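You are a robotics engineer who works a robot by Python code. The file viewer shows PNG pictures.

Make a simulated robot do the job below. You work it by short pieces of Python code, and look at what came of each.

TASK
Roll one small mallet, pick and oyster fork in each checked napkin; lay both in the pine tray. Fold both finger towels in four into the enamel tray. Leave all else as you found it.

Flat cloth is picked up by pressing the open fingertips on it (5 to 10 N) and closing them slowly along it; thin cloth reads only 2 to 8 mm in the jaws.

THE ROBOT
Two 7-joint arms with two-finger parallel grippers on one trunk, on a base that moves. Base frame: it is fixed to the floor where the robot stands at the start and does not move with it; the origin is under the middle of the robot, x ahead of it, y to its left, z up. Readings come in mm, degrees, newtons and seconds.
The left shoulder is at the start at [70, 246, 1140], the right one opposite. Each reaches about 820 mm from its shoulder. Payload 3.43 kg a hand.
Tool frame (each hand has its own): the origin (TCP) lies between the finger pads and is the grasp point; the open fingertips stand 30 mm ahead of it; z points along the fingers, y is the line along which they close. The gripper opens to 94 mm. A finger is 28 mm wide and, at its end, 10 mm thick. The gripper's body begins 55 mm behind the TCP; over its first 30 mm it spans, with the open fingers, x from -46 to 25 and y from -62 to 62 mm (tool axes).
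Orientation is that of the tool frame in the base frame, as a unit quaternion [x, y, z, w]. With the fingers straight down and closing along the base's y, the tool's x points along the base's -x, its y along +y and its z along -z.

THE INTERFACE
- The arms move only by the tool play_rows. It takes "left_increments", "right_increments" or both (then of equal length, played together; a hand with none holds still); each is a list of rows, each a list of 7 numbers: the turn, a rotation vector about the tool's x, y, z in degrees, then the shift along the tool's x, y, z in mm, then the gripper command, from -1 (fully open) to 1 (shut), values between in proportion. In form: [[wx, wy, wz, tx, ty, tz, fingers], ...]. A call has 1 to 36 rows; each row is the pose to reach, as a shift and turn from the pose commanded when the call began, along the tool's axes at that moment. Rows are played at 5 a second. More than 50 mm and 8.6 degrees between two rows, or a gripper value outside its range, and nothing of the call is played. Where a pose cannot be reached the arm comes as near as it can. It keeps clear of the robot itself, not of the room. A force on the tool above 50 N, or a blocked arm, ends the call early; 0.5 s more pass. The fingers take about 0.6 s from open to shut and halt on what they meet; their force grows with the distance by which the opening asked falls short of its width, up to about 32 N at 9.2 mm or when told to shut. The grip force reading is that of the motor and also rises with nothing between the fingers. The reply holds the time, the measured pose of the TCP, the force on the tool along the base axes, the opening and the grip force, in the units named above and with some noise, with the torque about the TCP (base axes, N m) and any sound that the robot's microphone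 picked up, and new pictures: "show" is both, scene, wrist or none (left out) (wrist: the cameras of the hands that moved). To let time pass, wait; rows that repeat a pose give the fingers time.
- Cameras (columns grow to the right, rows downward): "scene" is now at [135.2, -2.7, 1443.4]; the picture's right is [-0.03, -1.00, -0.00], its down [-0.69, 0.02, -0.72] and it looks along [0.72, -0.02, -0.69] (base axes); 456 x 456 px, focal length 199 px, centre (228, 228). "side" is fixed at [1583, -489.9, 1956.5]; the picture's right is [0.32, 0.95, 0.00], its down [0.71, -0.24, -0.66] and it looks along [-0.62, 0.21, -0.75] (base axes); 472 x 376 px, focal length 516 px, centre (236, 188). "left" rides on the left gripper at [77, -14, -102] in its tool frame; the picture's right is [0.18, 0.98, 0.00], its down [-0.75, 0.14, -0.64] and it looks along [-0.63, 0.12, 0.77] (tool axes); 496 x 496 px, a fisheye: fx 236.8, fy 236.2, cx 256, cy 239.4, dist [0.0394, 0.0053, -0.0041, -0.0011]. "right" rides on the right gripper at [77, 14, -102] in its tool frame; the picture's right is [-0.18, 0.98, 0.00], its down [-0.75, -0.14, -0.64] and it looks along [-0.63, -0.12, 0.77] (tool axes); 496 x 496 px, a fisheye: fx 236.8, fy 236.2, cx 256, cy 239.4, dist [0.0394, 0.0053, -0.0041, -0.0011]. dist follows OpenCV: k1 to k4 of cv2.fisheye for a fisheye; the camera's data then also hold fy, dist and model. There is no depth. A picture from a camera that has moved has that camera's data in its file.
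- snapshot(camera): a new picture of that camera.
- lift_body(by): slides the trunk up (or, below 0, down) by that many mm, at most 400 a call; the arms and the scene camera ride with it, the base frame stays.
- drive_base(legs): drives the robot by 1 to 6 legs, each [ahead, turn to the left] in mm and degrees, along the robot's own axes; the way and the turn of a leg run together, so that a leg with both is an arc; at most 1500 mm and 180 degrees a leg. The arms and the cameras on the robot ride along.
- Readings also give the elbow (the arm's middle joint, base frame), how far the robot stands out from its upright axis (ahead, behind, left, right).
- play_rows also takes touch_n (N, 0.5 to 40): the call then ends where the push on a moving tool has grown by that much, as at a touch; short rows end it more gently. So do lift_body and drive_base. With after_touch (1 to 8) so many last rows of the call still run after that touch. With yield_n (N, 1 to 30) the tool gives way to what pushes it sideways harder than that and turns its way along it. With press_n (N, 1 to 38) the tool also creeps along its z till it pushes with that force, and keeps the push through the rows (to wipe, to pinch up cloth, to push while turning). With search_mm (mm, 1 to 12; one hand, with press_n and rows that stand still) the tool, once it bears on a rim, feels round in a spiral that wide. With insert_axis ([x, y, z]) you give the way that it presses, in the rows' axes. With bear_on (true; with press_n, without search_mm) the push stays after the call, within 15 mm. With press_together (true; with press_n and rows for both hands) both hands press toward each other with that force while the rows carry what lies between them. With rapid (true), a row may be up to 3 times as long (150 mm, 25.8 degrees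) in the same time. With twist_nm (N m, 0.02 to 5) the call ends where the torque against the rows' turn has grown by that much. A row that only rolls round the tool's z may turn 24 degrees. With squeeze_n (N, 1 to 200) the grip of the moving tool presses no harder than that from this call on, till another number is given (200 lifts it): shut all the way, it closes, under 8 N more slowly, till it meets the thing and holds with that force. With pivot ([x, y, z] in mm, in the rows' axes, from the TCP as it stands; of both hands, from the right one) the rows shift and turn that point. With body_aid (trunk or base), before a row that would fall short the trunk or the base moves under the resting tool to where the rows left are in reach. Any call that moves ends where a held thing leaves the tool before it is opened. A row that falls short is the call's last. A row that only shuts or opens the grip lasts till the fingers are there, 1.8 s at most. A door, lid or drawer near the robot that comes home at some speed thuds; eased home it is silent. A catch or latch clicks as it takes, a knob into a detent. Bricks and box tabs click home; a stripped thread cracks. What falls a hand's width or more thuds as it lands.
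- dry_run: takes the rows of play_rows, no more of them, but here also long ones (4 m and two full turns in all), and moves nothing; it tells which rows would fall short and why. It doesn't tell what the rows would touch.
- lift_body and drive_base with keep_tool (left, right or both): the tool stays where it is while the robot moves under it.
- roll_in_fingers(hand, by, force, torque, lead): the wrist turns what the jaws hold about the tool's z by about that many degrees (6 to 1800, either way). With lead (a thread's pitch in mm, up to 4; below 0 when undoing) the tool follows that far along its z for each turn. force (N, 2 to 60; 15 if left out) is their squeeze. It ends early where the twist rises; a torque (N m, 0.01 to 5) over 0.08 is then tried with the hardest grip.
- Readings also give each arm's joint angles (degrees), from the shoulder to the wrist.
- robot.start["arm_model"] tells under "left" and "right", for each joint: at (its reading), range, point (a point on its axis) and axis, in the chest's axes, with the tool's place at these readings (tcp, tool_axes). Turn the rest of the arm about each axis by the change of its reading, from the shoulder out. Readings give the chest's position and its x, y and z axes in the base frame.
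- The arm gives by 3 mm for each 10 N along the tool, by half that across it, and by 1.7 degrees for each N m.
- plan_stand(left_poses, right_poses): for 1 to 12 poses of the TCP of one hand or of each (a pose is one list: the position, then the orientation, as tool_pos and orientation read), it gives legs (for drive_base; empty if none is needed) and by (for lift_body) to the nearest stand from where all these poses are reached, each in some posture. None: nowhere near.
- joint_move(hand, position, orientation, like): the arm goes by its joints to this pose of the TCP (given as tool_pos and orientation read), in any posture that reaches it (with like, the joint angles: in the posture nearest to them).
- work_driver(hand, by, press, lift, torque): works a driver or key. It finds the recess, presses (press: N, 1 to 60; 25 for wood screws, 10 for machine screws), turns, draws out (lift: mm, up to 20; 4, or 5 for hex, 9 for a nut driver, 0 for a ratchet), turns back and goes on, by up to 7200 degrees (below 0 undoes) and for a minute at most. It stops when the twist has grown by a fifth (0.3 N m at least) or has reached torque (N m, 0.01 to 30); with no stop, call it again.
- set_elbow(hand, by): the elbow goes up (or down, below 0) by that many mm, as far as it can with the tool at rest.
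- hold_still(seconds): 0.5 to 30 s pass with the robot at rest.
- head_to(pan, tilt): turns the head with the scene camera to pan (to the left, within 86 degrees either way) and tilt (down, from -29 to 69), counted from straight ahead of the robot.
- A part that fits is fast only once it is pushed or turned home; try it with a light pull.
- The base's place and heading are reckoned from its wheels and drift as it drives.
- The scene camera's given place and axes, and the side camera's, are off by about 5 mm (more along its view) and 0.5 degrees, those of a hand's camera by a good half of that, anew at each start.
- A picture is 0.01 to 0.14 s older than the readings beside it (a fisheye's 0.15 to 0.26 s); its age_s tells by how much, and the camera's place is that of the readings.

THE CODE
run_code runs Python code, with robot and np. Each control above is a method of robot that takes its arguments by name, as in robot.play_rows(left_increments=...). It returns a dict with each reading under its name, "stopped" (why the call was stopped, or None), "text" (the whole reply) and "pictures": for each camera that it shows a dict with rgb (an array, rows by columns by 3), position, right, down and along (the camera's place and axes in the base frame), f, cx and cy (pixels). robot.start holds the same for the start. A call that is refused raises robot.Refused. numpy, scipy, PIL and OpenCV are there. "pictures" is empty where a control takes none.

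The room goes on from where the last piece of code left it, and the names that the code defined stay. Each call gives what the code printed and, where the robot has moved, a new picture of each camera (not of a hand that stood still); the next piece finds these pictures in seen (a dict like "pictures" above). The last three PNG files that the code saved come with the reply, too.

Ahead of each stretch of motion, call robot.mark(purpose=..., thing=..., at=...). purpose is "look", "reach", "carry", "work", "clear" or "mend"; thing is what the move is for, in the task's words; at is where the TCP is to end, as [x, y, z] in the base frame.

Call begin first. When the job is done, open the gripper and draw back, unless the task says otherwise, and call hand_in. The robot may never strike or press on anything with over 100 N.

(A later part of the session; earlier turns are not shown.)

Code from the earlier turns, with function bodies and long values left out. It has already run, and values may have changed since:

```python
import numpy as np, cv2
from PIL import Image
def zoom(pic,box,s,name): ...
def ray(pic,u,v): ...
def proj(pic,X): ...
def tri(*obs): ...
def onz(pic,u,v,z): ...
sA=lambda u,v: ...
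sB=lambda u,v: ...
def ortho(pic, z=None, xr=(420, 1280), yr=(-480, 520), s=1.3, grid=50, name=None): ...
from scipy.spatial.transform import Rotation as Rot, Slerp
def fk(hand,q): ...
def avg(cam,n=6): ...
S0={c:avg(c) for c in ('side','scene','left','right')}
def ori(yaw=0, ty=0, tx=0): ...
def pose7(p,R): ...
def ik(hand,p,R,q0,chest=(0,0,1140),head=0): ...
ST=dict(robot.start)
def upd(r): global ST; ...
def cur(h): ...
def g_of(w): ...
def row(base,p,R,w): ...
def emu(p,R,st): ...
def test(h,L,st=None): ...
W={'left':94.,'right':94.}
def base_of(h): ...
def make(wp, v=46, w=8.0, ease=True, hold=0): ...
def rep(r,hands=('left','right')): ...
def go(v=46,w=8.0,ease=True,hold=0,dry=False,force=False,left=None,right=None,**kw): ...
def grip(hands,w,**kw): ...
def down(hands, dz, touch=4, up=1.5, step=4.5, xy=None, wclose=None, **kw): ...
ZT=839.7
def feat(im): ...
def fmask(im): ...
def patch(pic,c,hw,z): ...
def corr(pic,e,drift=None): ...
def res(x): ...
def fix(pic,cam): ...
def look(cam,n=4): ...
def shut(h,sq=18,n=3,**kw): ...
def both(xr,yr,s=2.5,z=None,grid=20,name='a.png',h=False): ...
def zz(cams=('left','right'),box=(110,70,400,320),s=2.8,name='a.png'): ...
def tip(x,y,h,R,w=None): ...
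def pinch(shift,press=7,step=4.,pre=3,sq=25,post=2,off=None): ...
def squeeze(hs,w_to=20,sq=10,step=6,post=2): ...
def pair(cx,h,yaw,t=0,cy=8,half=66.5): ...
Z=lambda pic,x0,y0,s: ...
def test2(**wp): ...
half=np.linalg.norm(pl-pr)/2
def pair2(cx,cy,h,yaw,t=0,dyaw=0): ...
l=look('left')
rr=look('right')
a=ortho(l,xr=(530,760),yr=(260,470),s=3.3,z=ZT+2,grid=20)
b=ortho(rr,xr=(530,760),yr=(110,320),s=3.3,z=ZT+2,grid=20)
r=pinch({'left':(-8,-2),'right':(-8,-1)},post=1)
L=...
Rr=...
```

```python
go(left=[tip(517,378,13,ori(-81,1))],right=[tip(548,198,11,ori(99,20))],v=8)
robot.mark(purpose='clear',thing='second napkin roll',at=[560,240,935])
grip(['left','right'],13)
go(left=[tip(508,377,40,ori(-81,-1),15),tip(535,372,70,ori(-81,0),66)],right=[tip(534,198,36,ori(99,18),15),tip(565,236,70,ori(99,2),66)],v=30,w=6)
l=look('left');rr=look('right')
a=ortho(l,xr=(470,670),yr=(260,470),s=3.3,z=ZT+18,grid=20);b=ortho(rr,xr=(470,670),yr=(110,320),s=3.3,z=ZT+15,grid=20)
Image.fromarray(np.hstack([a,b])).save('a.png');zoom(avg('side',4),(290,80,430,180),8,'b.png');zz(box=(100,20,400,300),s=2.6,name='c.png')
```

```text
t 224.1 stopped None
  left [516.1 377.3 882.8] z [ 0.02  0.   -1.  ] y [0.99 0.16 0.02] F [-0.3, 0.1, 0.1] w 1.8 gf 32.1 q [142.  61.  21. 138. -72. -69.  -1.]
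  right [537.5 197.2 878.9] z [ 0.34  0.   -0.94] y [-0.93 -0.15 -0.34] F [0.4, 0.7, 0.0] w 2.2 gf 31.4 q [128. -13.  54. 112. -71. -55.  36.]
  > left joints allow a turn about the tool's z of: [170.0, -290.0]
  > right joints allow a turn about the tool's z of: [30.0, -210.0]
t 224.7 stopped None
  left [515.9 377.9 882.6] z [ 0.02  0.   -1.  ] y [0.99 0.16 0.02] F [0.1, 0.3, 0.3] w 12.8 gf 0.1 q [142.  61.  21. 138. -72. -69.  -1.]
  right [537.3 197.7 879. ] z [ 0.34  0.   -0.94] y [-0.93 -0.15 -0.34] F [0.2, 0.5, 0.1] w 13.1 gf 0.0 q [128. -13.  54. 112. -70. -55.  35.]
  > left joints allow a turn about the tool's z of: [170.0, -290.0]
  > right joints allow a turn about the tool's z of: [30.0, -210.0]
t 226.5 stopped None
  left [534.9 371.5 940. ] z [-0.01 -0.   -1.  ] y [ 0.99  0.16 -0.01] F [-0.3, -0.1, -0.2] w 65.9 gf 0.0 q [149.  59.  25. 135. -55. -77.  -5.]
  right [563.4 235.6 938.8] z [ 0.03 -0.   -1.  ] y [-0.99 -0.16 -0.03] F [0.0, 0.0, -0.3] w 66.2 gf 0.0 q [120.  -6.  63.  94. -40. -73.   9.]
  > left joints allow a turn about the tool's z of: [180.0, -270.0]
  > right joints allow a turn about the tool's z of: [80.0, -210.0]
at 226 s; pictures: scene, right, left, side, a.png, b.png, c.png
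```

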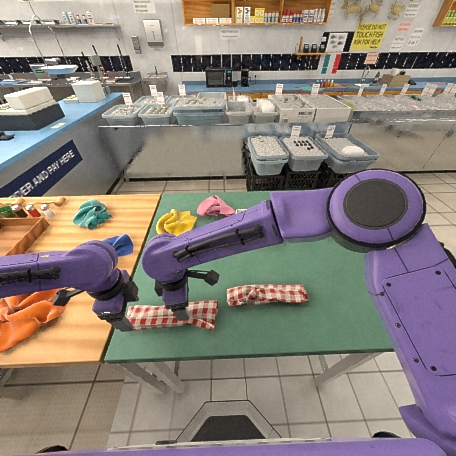

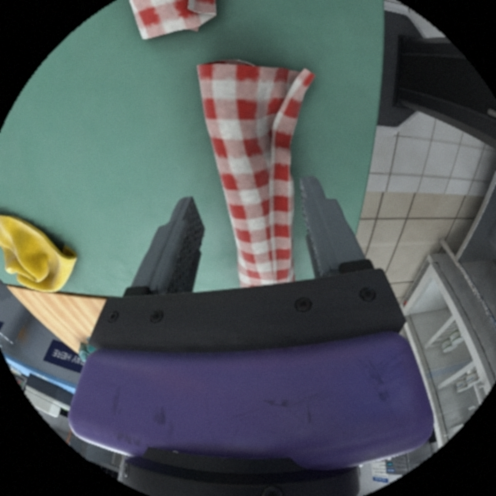

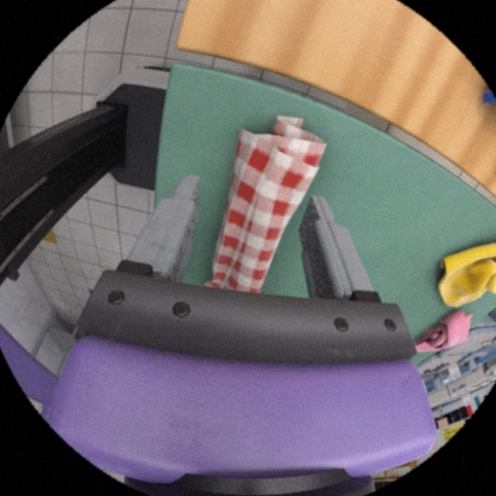

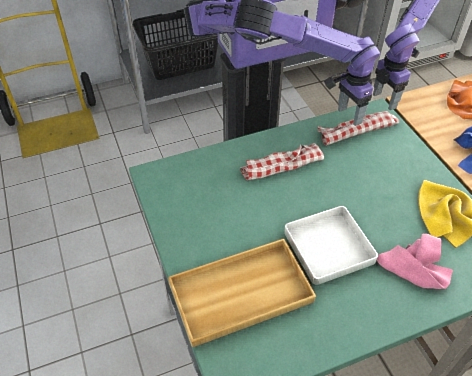

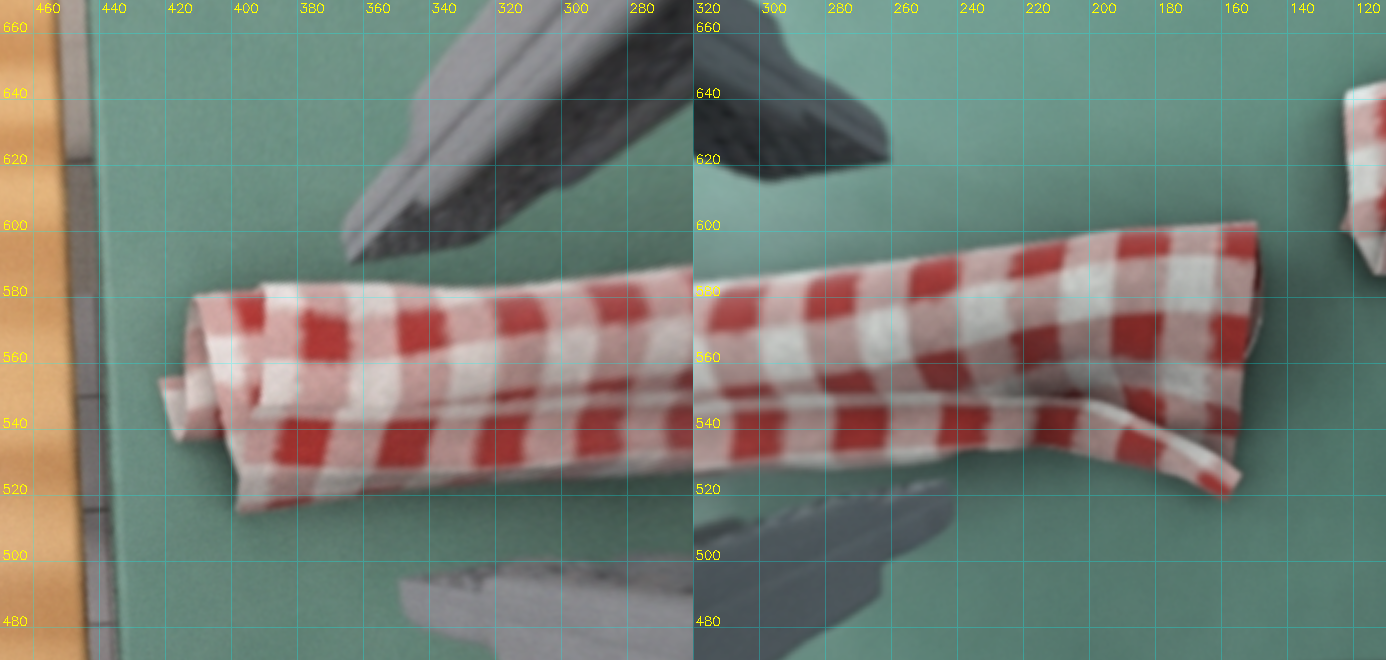

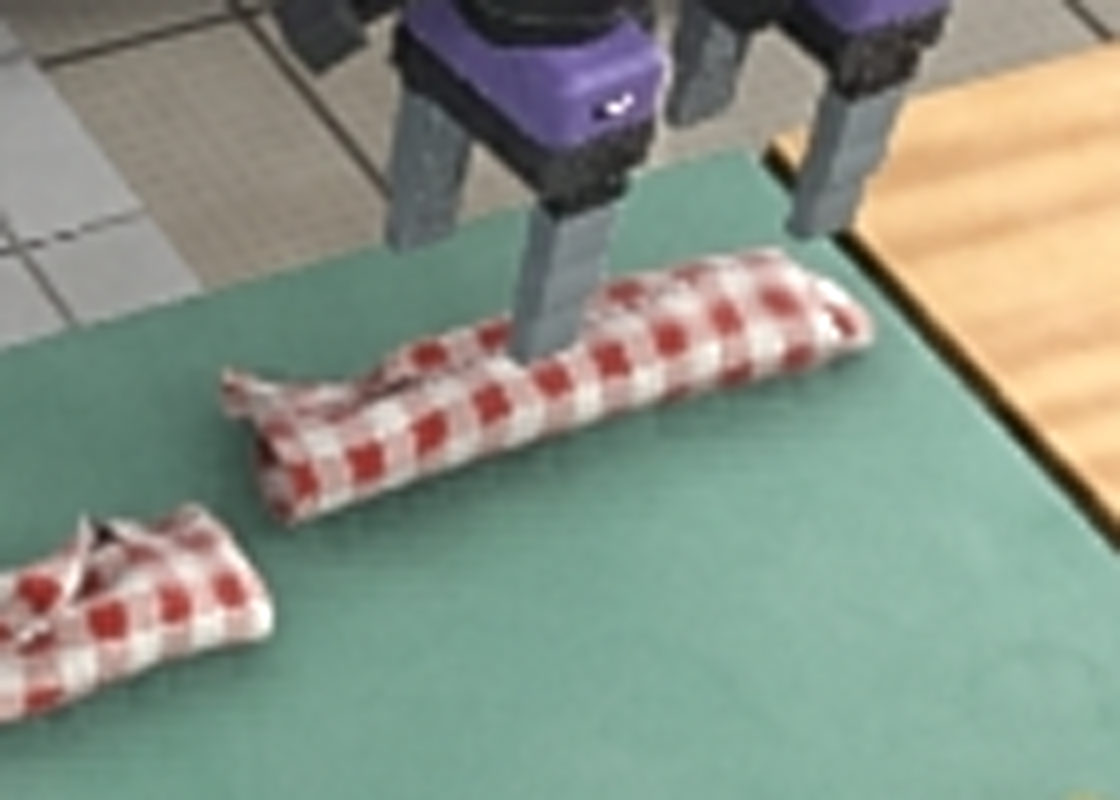

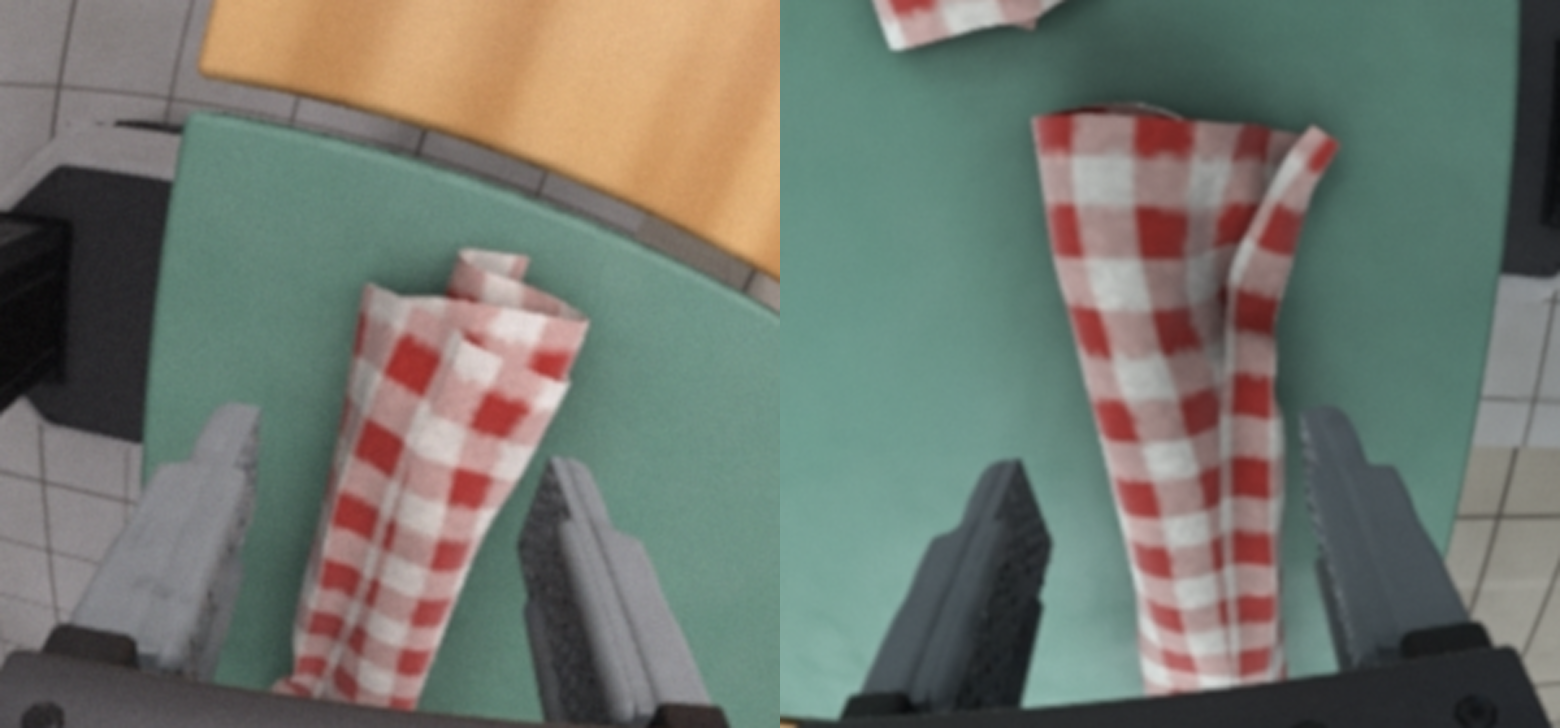

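```python
def ikt(h,t,st,q0=None,z=1140):
    best=None
    for q in ([np.array(ST[h+'_joint angles'])] if q0 is None else [q0])+[np.array([100,-5,55,40,-35,-80,-20.])]:
        s=ik(h,t[0],t[1],q,(st[0],st[1],z),st[2])
        if best is None or s[1]<best[1]: best=s
    return best
for st in [(330,-20,-15),(330,-60,-8),(330,-70,-5),(340,-90,-3)]:
    for z in (1140,1080):
        out=[]
        for nm,h,t in [('farL','left',tip(1030,-192,18,ori(-87,30))),('farR','right',tip(1037,-325,15,ori(93,30))),('nearL','left',tip(955,-192,12,ori(-87,16))),('nearR','right',tip(962,-325,10,ori(93,16))),('pickL','left',tip(620,75,3,ori(-85,0))),('pickR','right',tip(632,-55,3,ori(93,0)))]:
            q,e=ikt(h,t,st,z=z);out.append('%s e%.0f q2 %.0f q4 %.0f'%(nm,e,q[1],q[3]))
        print(st,z,out)
sd=look('side',4)
for u,v in [(224,140),(250,137),(277,130),(224,75),(277,68)]: 
    o,d=ray(sd,u,v);print((u,v),[(o+d*(x-o[0])/d[0]).round() for x in (184,244)])
zoom(S0['right'],(310,0,460,70),7,'a.png');zoom(look('left',2),(80,40,220,220),5,'b.png')
```

```text
(330, -20, -15) 1140 ['farL e0 q2 -13 q4 37', 'farR e0 q2 8 q4 43', 'nearL e0 q2 -8 q4 51', 'nearR e0 q2 16 q4 58', 'pickL e38 q2 57 q4 141', 'pickR e0 q2 0 q4 117']
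(330, -20, -15) 1080 ['farL e0 q2 -11 q4 42', 'farR e0 q2 11 q4 47', 'nearL e0 q2 -7 q4 53', 'nearR e0 q2 17 q4 60', 'pickL e47 q2 56 q4 141', 'pickR e0 q2 5 q4 119']
(330, -60, -8) 1140 ['farL e0 q2 -18 q4 32', 'farR e0 q2 19 q4 60', 'nearL e0 q2 -12 q4 48', 'nearR e0 q2 25 q4 71', 'pickL e31 q2 60 q4 141', 'pickR e0 q2 -1 q4 117']
(330, -60, -8) 1080 ['farL e0 q2 -15 q4 38', 'farR e0 q2 22 q4 63', 'nearL e0 q2 -10 q4 51', 'nearR e0 q2 27 q4 73', 'pickL e40 q2 59 q4 141', 'pickR e0 q2 4 q4 118']
(330, -70, -5) 1140 ['farL e0 q2 -20 q4 24', 'farR e0 q2 23 q4 66', 'nearL e0 q2 -15 q4 44', 'nearR e0 q2 29 q4 76', 'pickL e25 q2 60 q4 141', 'pickR e0 q2 -1 q4 118']
(330, -70, -5) 1080 ['farL e0 q2 -20 q4 31', 'farR e0 q2 26 q4 68', 'nearL e0 q2 -13 q4 47', 'nearR e0 q2 31 q4 78', 'pickL e34 q2 59 q4 141', 'pickR e0 q2 4 q4 119']
(340, -90, -3) 1140 ['farL e0 q2 -19 q4 36', 'farR e0 q2 25 q4 73', 'nearL e0 q2 -14 q4 51', 'nearR e0 q2 31 q4 82', 'pickL e31 q2 62 q4 141', 'pickR e0 q2 -3 q4 117']
(340, -90, -3) 1080 ['farL e0 q2 -17 q4 41', 'farR e0 q2 28 q4 75', 'nearL e0 q2 -12 q4 53', 'nearR e0 q2 33 q4 84', 'pickL e40 q2 61 q4 141', 'pickR e0 q2 2 q4 119']
(224, 140) [array([184., -48., 552.]), array([244., -67., 612.])]
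(250, 137) [array([184.,  61., 535.]), array([244.,  38., 595.])]
(277, 130) [array([184., 176., 538.]), array([244., 148., 599.])]
(224, 75) [array([184., -43., 861.]), array([244., -62., 907.])]
(277, 68) [array([184., 156., 844.]), array([244., 129., 891.])]
at 226 s; pictures: a.png, b.png
```

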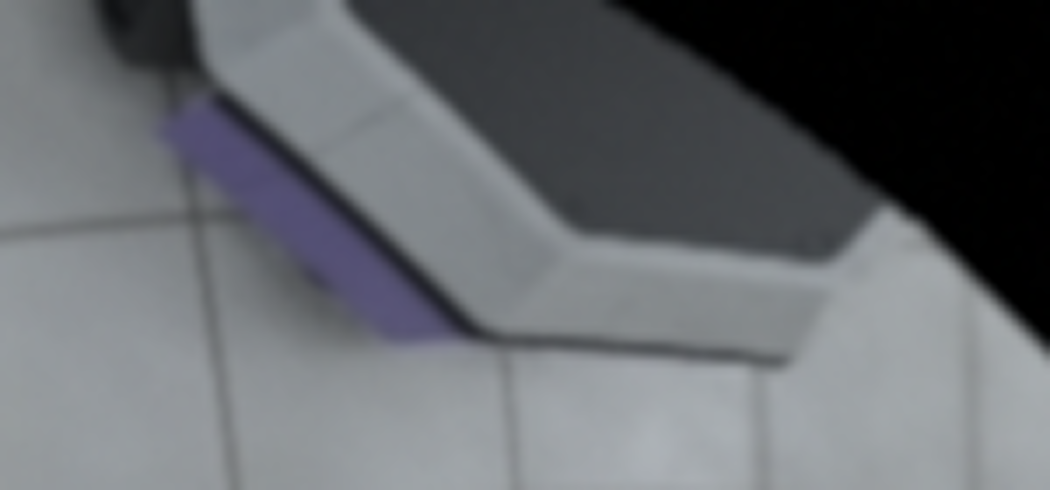

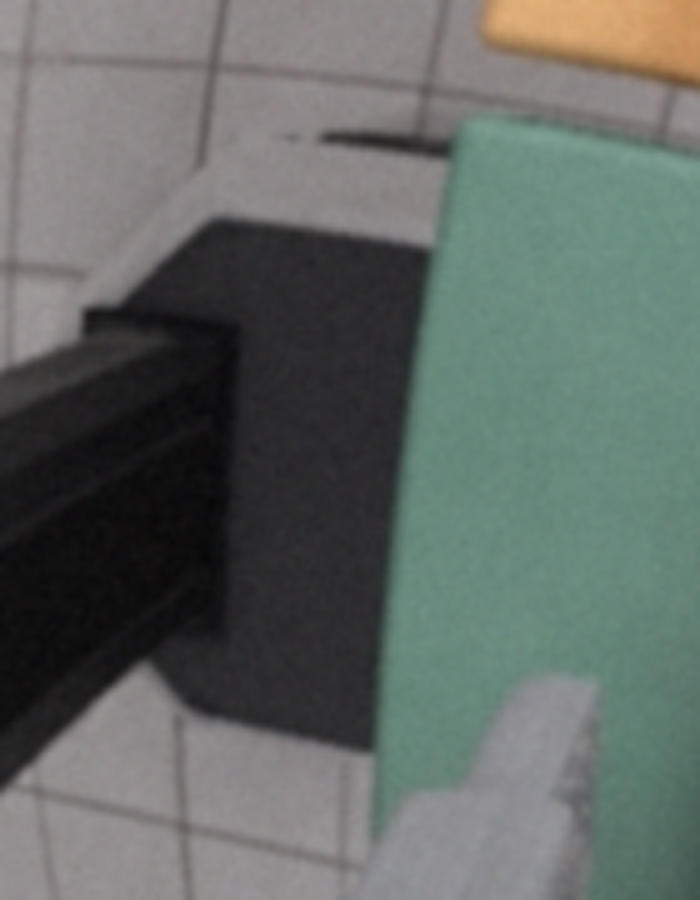

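```python
robot.mark(purpose='reach',thing='second napkin roll',at=[567,236,873])
go(left=[tip(549,368,42,ori(-83.5),84),tip(550,368,3,ori(-83.5),82)],right=[tip(565,236,42,ori(96.5),82),tip(565,236,3,ori(96.5),80)],v=25,touch_n=6)
if ST['stopped'] is None:
    r=upd(robot.play_rows(left_increments=[[0,0,0,0,0,0,1]],right_increments=[[0,0,0,0,0,0,1]],squeeze_n=9));W.update(left=0,right=0);rep(r)
zz(box=(60,20,440,320),s=2.1)
```

```text
t 229.8 stopped None
  left [550.4 368.6 872.7] z [ 0.01  0.   -1.  ] y [0.99 0.12 0.01] F [0.4, -0.3, -0.1] w 81.0 gf 0.1 q [134.  53.  27. 130. -69. -65.  -6.]
  right [565.7 236.6 873.7] z [ 0. -0. -1.] y [-0.99 -0.11  0.  ] F [0.1, -0.1, 0.0] w 79.4 gf 0.1 q [112.  -9.  58.  90. -45. -67.   9.]
  > left joints allow a turn about the tool's z of: [170.0, -280.0]
  > right joints allow a turn about the tool's z of: [80.0, -200.0]
t 234.1 stopped None
  left [550.1 368.6 872.6] z [ 0.01  0.   -1.  ] y [0.99 0.12 0.01] F [0.0, -0.3, 0.3] w 39.2 gf 7.3 q [134.  53.  27. 130. -69. -65.  -6.]
  right [565.5 236.7 874.5] z [-0.    0.01 -1.  ] y [-0.99 -0.11 -0.  ] F [0.8, 0.8, 1.7] w 22.4 gf 5.7 q [112.  -9.  58.  90. -45. -67.   9.]
  > left joints allow a turn about the tool's z of: [170.0, -280.0]
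  > right joints allow a turn about the tool's z of: [80.0, -200.0]
at 234 s; pictures: scene, right, left, side, a.png
```

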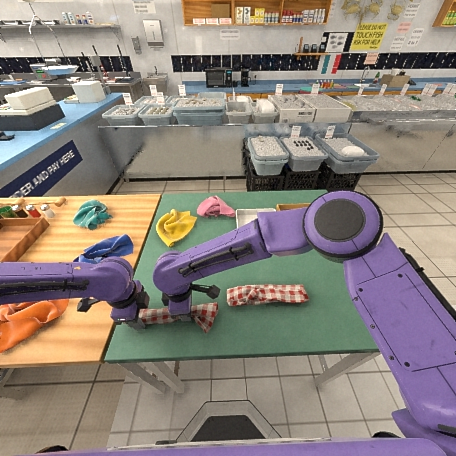

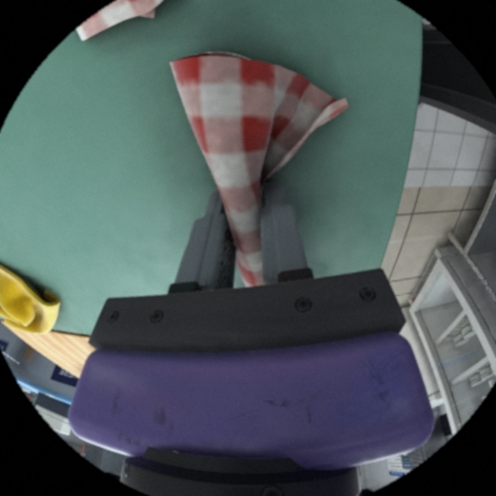

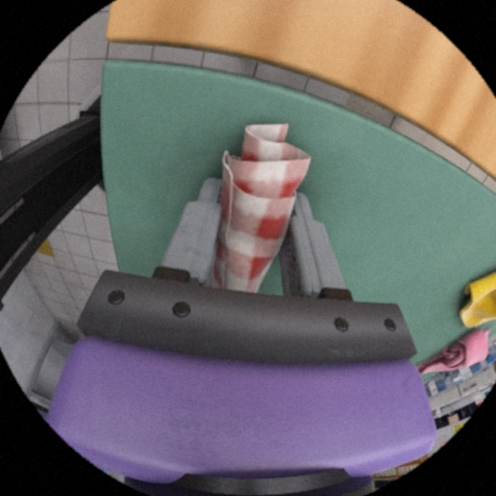

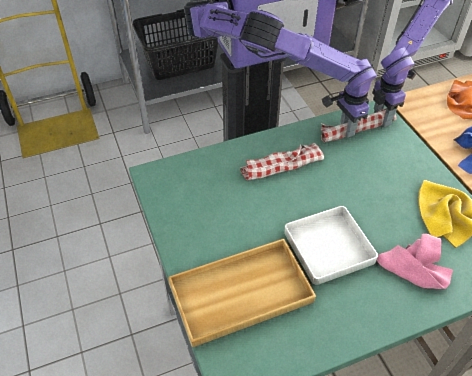

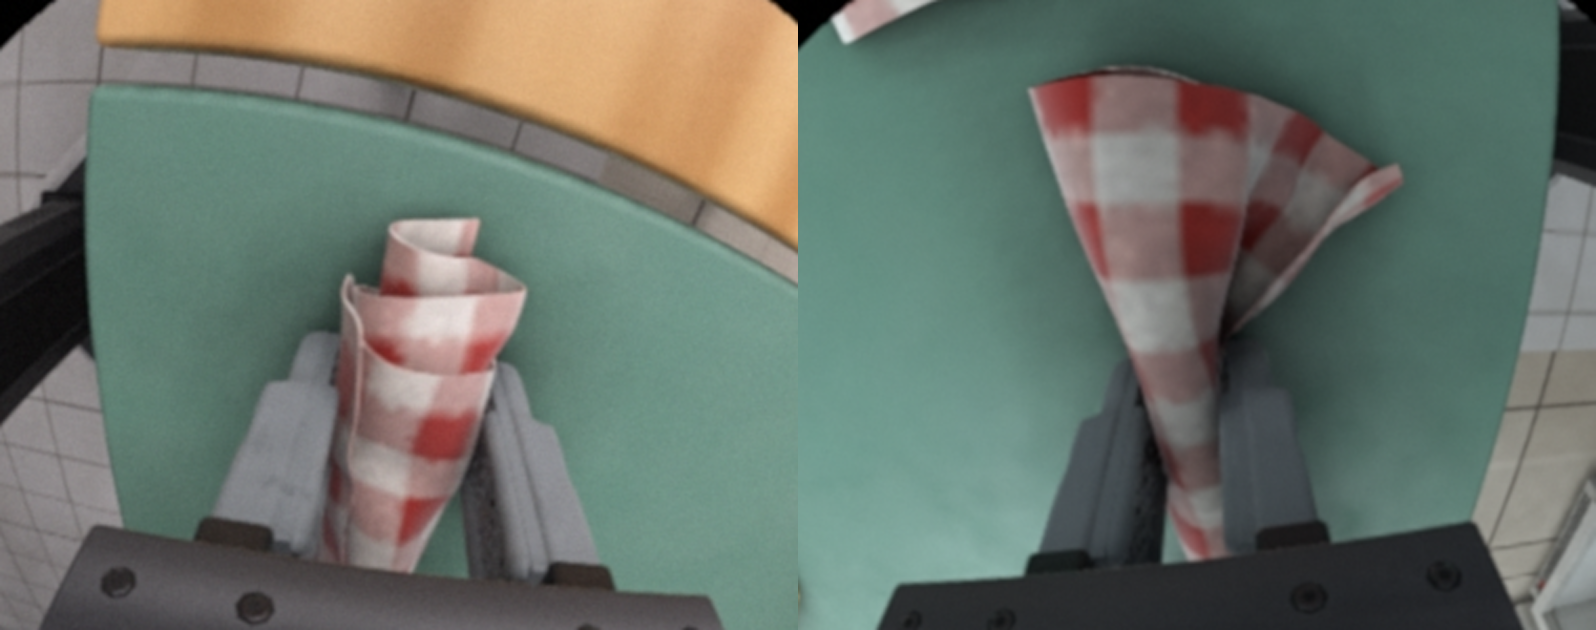

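```python
def setpair():
    global half,yaw0
    pl,pr=cur('left')[0],cur('right')[0];half=np.linalg.norm(pl-pr)/2;yaw0=np.degrees(np.arctan2(pr[0]-pl[0],pl[1]-pr[1]));print('half',half,'yaw',yaw0,(pl+pr)/2)
def pair3(cx,cy,h,yaw,t=0,wl=None,wr=None,dl=(0,0),dr=(0,0)):
    Rz=Rot.from_euler('z',yaw,degrees=True).as_matrix();c=np.array([cx,cy,0.])
    a=c+Rz@[dl[0],half,0];b=c+Rz@[dr[0],-half,0]
    return tip(a[0],a[1],h+dl[1],Rz@ori(-90,t),wl),tip(b[0],b[1],h+dr[1],Rz@ori(90,t),wr)
def gop(wp,**kw): return go(left=[a for a,b in wp],right=[b for a,b in wp],**kw)
setpair()
robot.mark(purpose='carry',thing='second napkin roll to the pine tray',at=[1027,-315,880])
gop([pair3(560,302,28,yaw0),pair3(620,240,80,10,6),pair3(705,125,88,16,14)],v=36,w=5)
print(ST['left_grip_width'],ST['right_grip_width'])
```

```text
half 66.40478145435013 yaw 6.6594248023651765 [557.8  302.65 873.55]
t 237.0 stopped None
  left [679.4 185.5 956. ] z [ 0.23  0.07 -0.97] y [0.94 0.26 0.24] F [0.6, 0.5, -1.2] w 39.2 gf 7.3 q [129.  14.  48. 103. -52. -65.  14.]
  right [716.1  58.6 956.6] z [ 0.23  0.06 -0.97] y [-0.93 -0.27 -0.24] F [-0.4, 1.0, -0.5] w 15.0 gf 5.6 q [120.  25.  55. 100. -59. -68. -17.]
  > left joints allow a turn about the tool's z of: [200.0, -170.0]
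  > right joints allow a turn about the tool's z of: [240.0, -160.0]
39.2 15.0
at 237 s; pictures: scene, right, left, side
```

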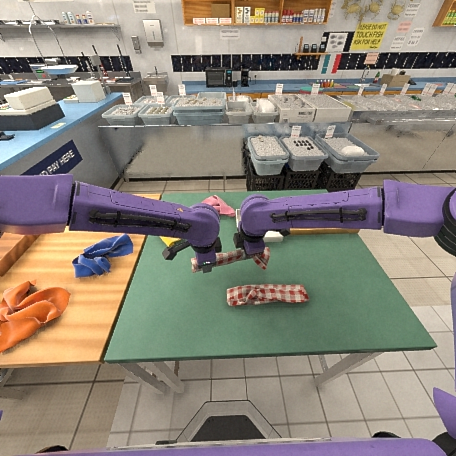

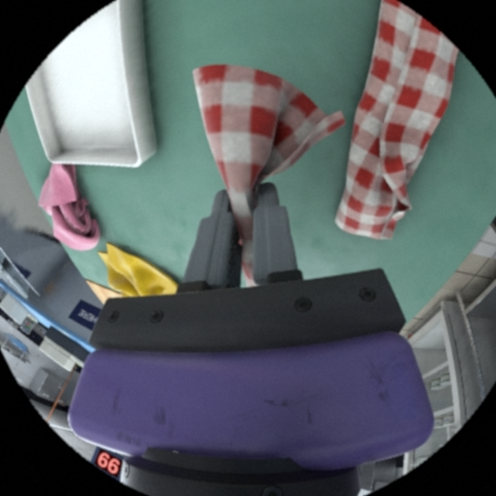

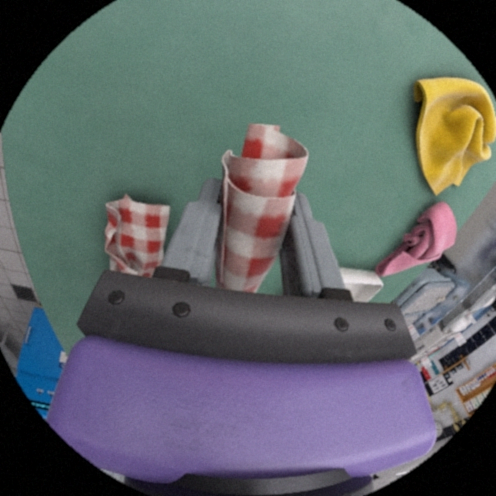

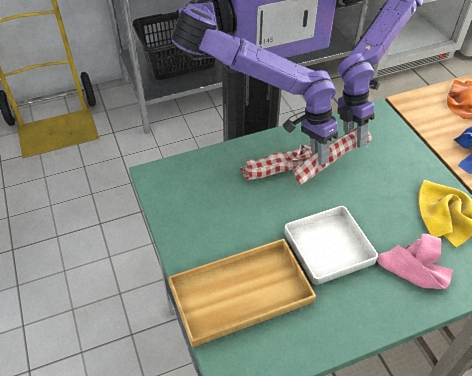

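```python
zoom(avg('side',2),(270,100,390,200),8,'a.png')
SB={'left':look('left',2),'scene':look('scene',2)}
r=upd(robot.drive_base(legs=[[40,-41],[158,0],[40,26.6]]));rep(r);print(r['robot x, y, heading'])
zoom(avg('side',2),(150,130,330,350),5,'b.png')
```

```text
t 259.0 stopped None
  left [881.8 -66.8 956.4] z [ 0.24  0.01 -0.97] y [0.97 0.03 0.24] F [0.6, 0.0, -1.1] w 39.4 gf 8.2 q [129.  14.  48. 103. -52. -66.  14.]
  right [ 885.9 -198.5  956.5] z [ 0.24  0.   -0.97] y [-0.97 -0.03 -0.24] F [0.2, 0.7, -0.5] w 15.0 gf 6.1 q [120.  25.  55. 100. -59. -68. -17.]
[380.9, -21.6, -11.5]
at 259 s; pictures: scene, right, left, side, a.png, b.png
```

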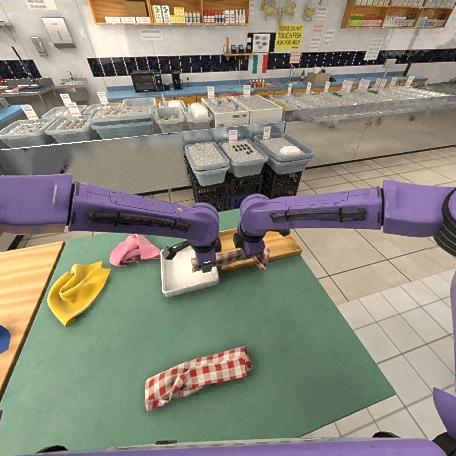

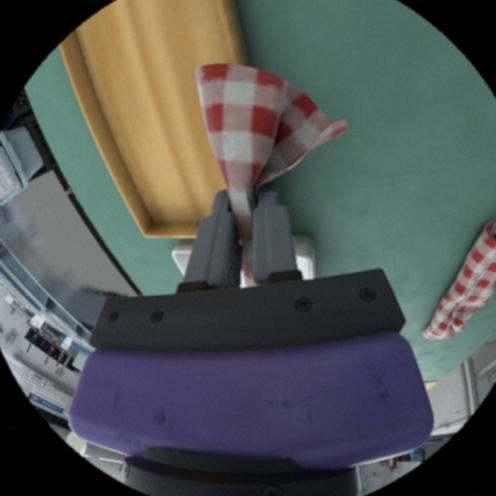

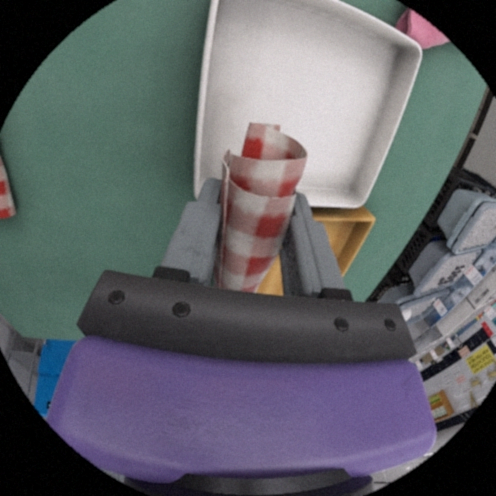

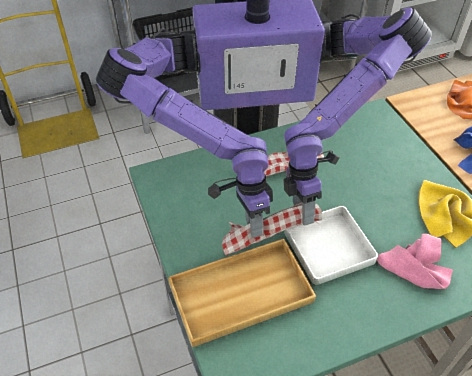

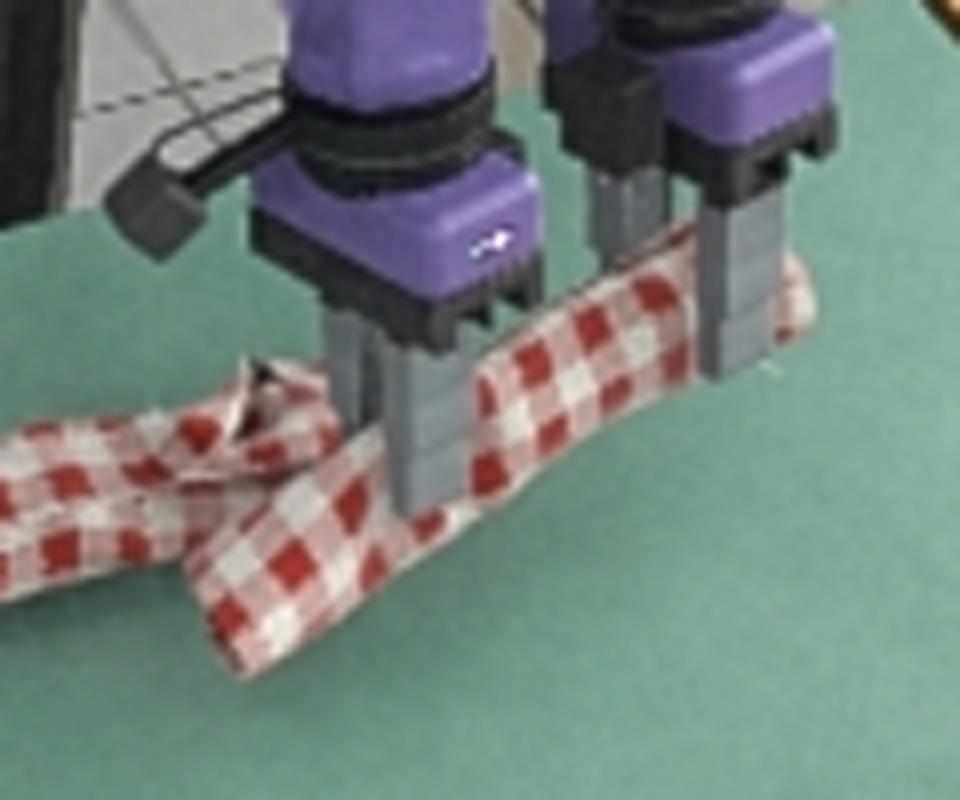

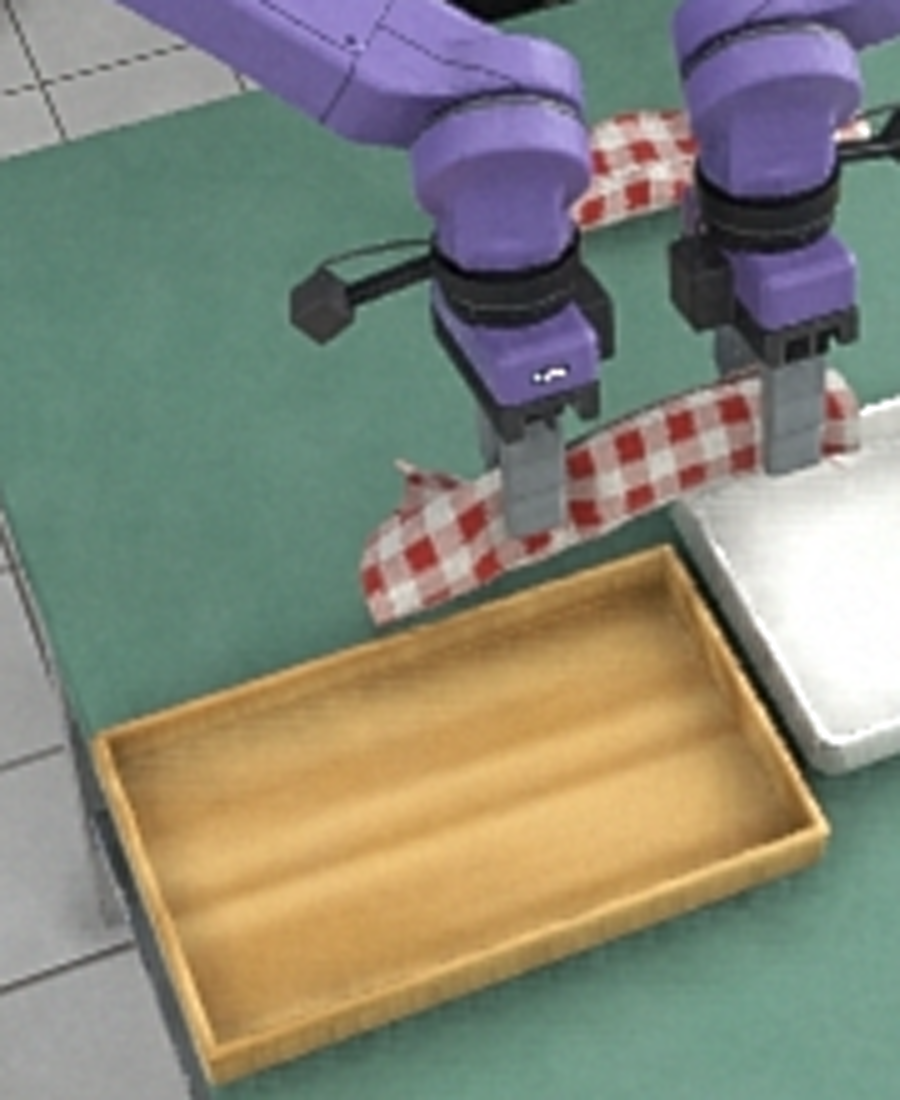

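```python
l=look('left',3);rr=look('right',3);sc=look('scene',4)
a=ortho(l,z=869,xr=(830,1110),yr=(-170,120),s=2.6,grid=20);b=ortho(rr,z=869,xr=(830,1110),yr=(-440,-80),s=2.6,grid=20)
Image.fromarray(np.hstack([a,b])).save('a.png')
ortho(sc,z=852,xr=(500,1200),yr=(-460,480),s=1.6,name='b.png');
```

```text
at 259 s; pictures: a.png, b.png
```

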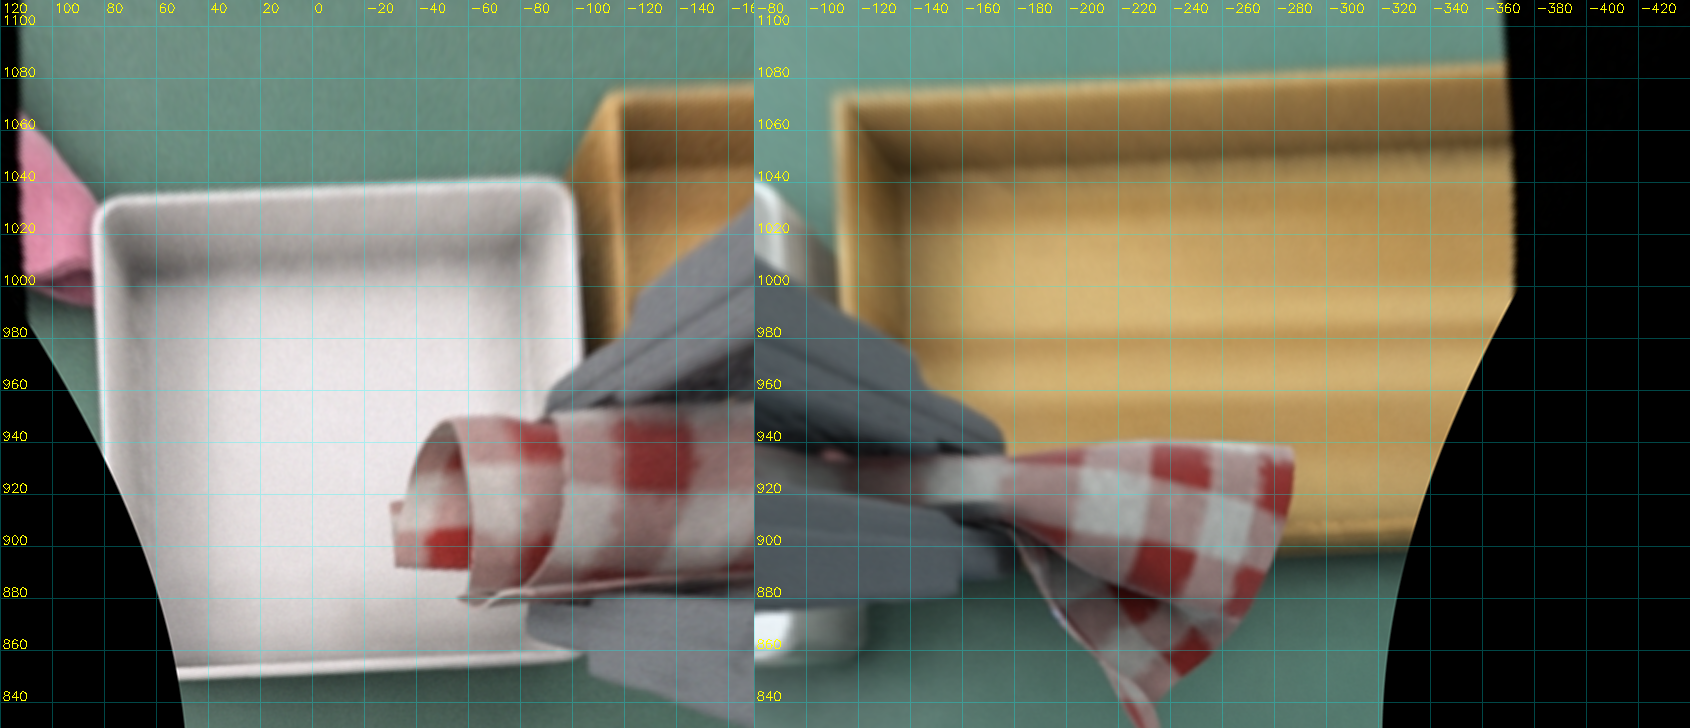

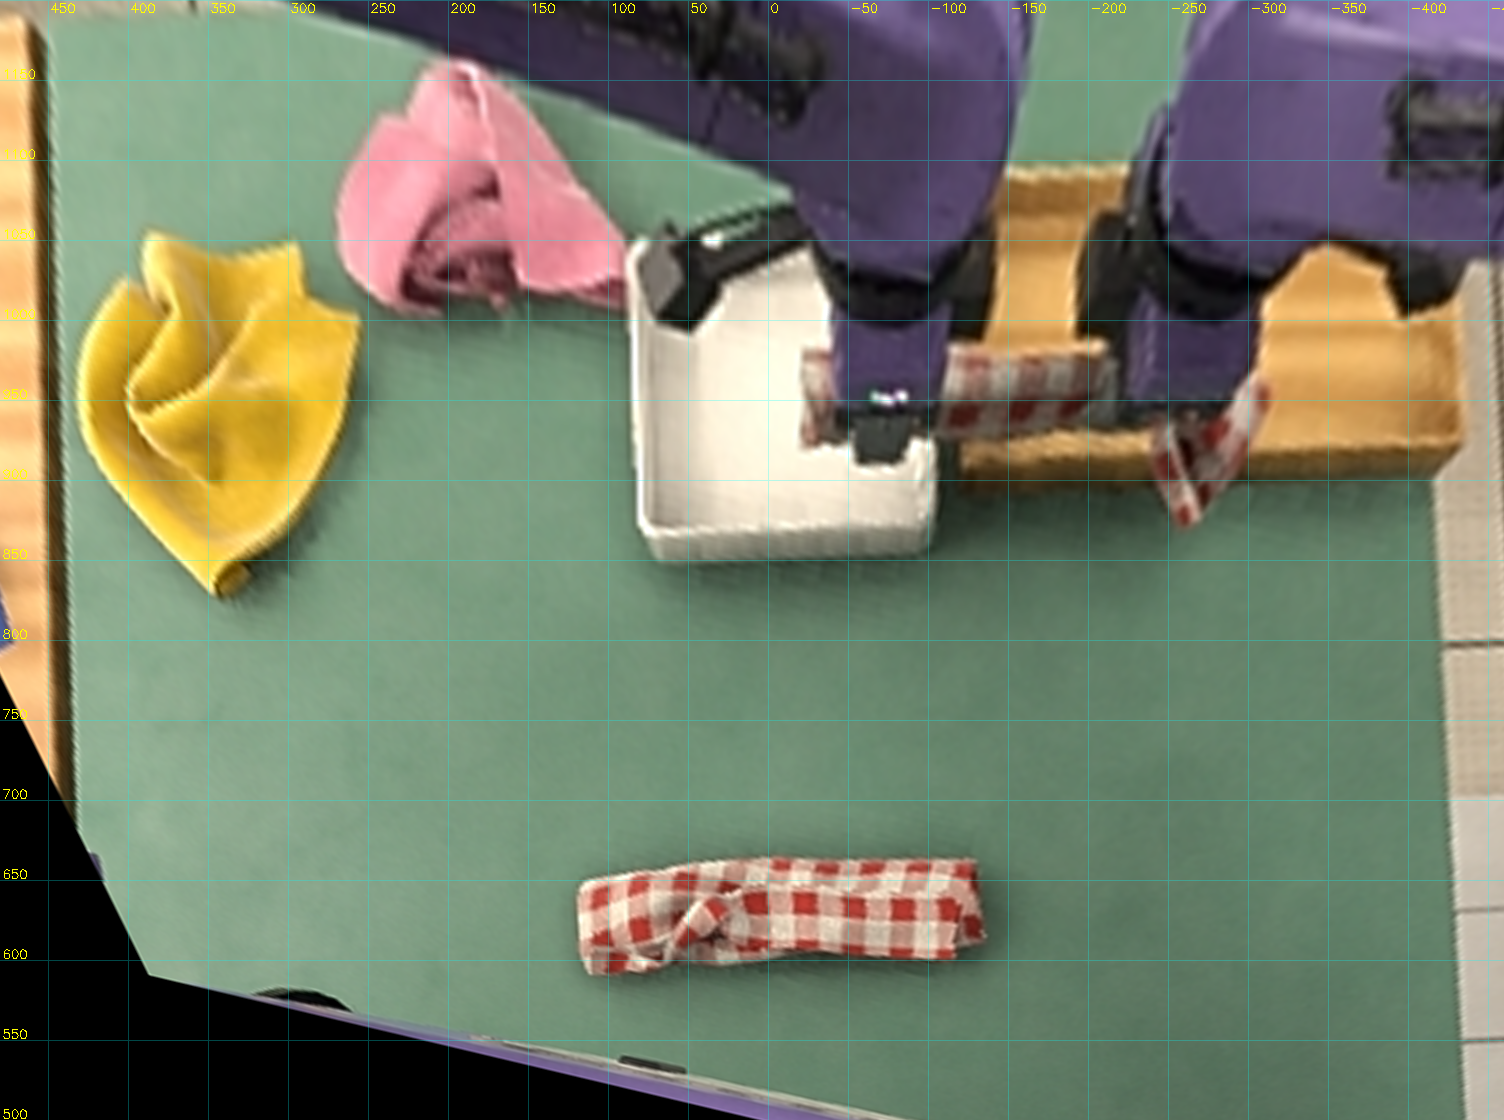

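```python
gop([pair3(975,-215,84,2.6,18),pair3(1034,-250,62,2.6,20),pair3(1040,-251,34,2.6,20)],v=32,w=5)
zz(box=(60,20,440,320),s=2.1);zoom(avg('side',2),(150,190,330,350),6,'b.png')
```

```text
t 261.4 stopped None
  left [1026.1 -186.   901.9] z [ 0.34  0.02 -0.94] y [0.94 0.04 0.34] F [0.4, 0.5, -1.2] w 39.7 gf 8.6 q [ 97. -15.  50.  35. -48. -75.  -7.]
  right [1032.8 -318.1  901.5] z [ 0.34  0.02 -0.94] y [-0.94 -0.04 -0.34] F [0.0, 0.2, -0.6] w 15.0 gf 5.5 q [ 99.  21.  60.  59. -58. -62. -52.]
  > left joints allow a turn about the tool's z of: [170.0, -180.0]
  > right joints allow a turn about the tool's z of: [270.0, -120.0]
at 263 s; pictures: scene, right, left, side, a.png, b.png
```

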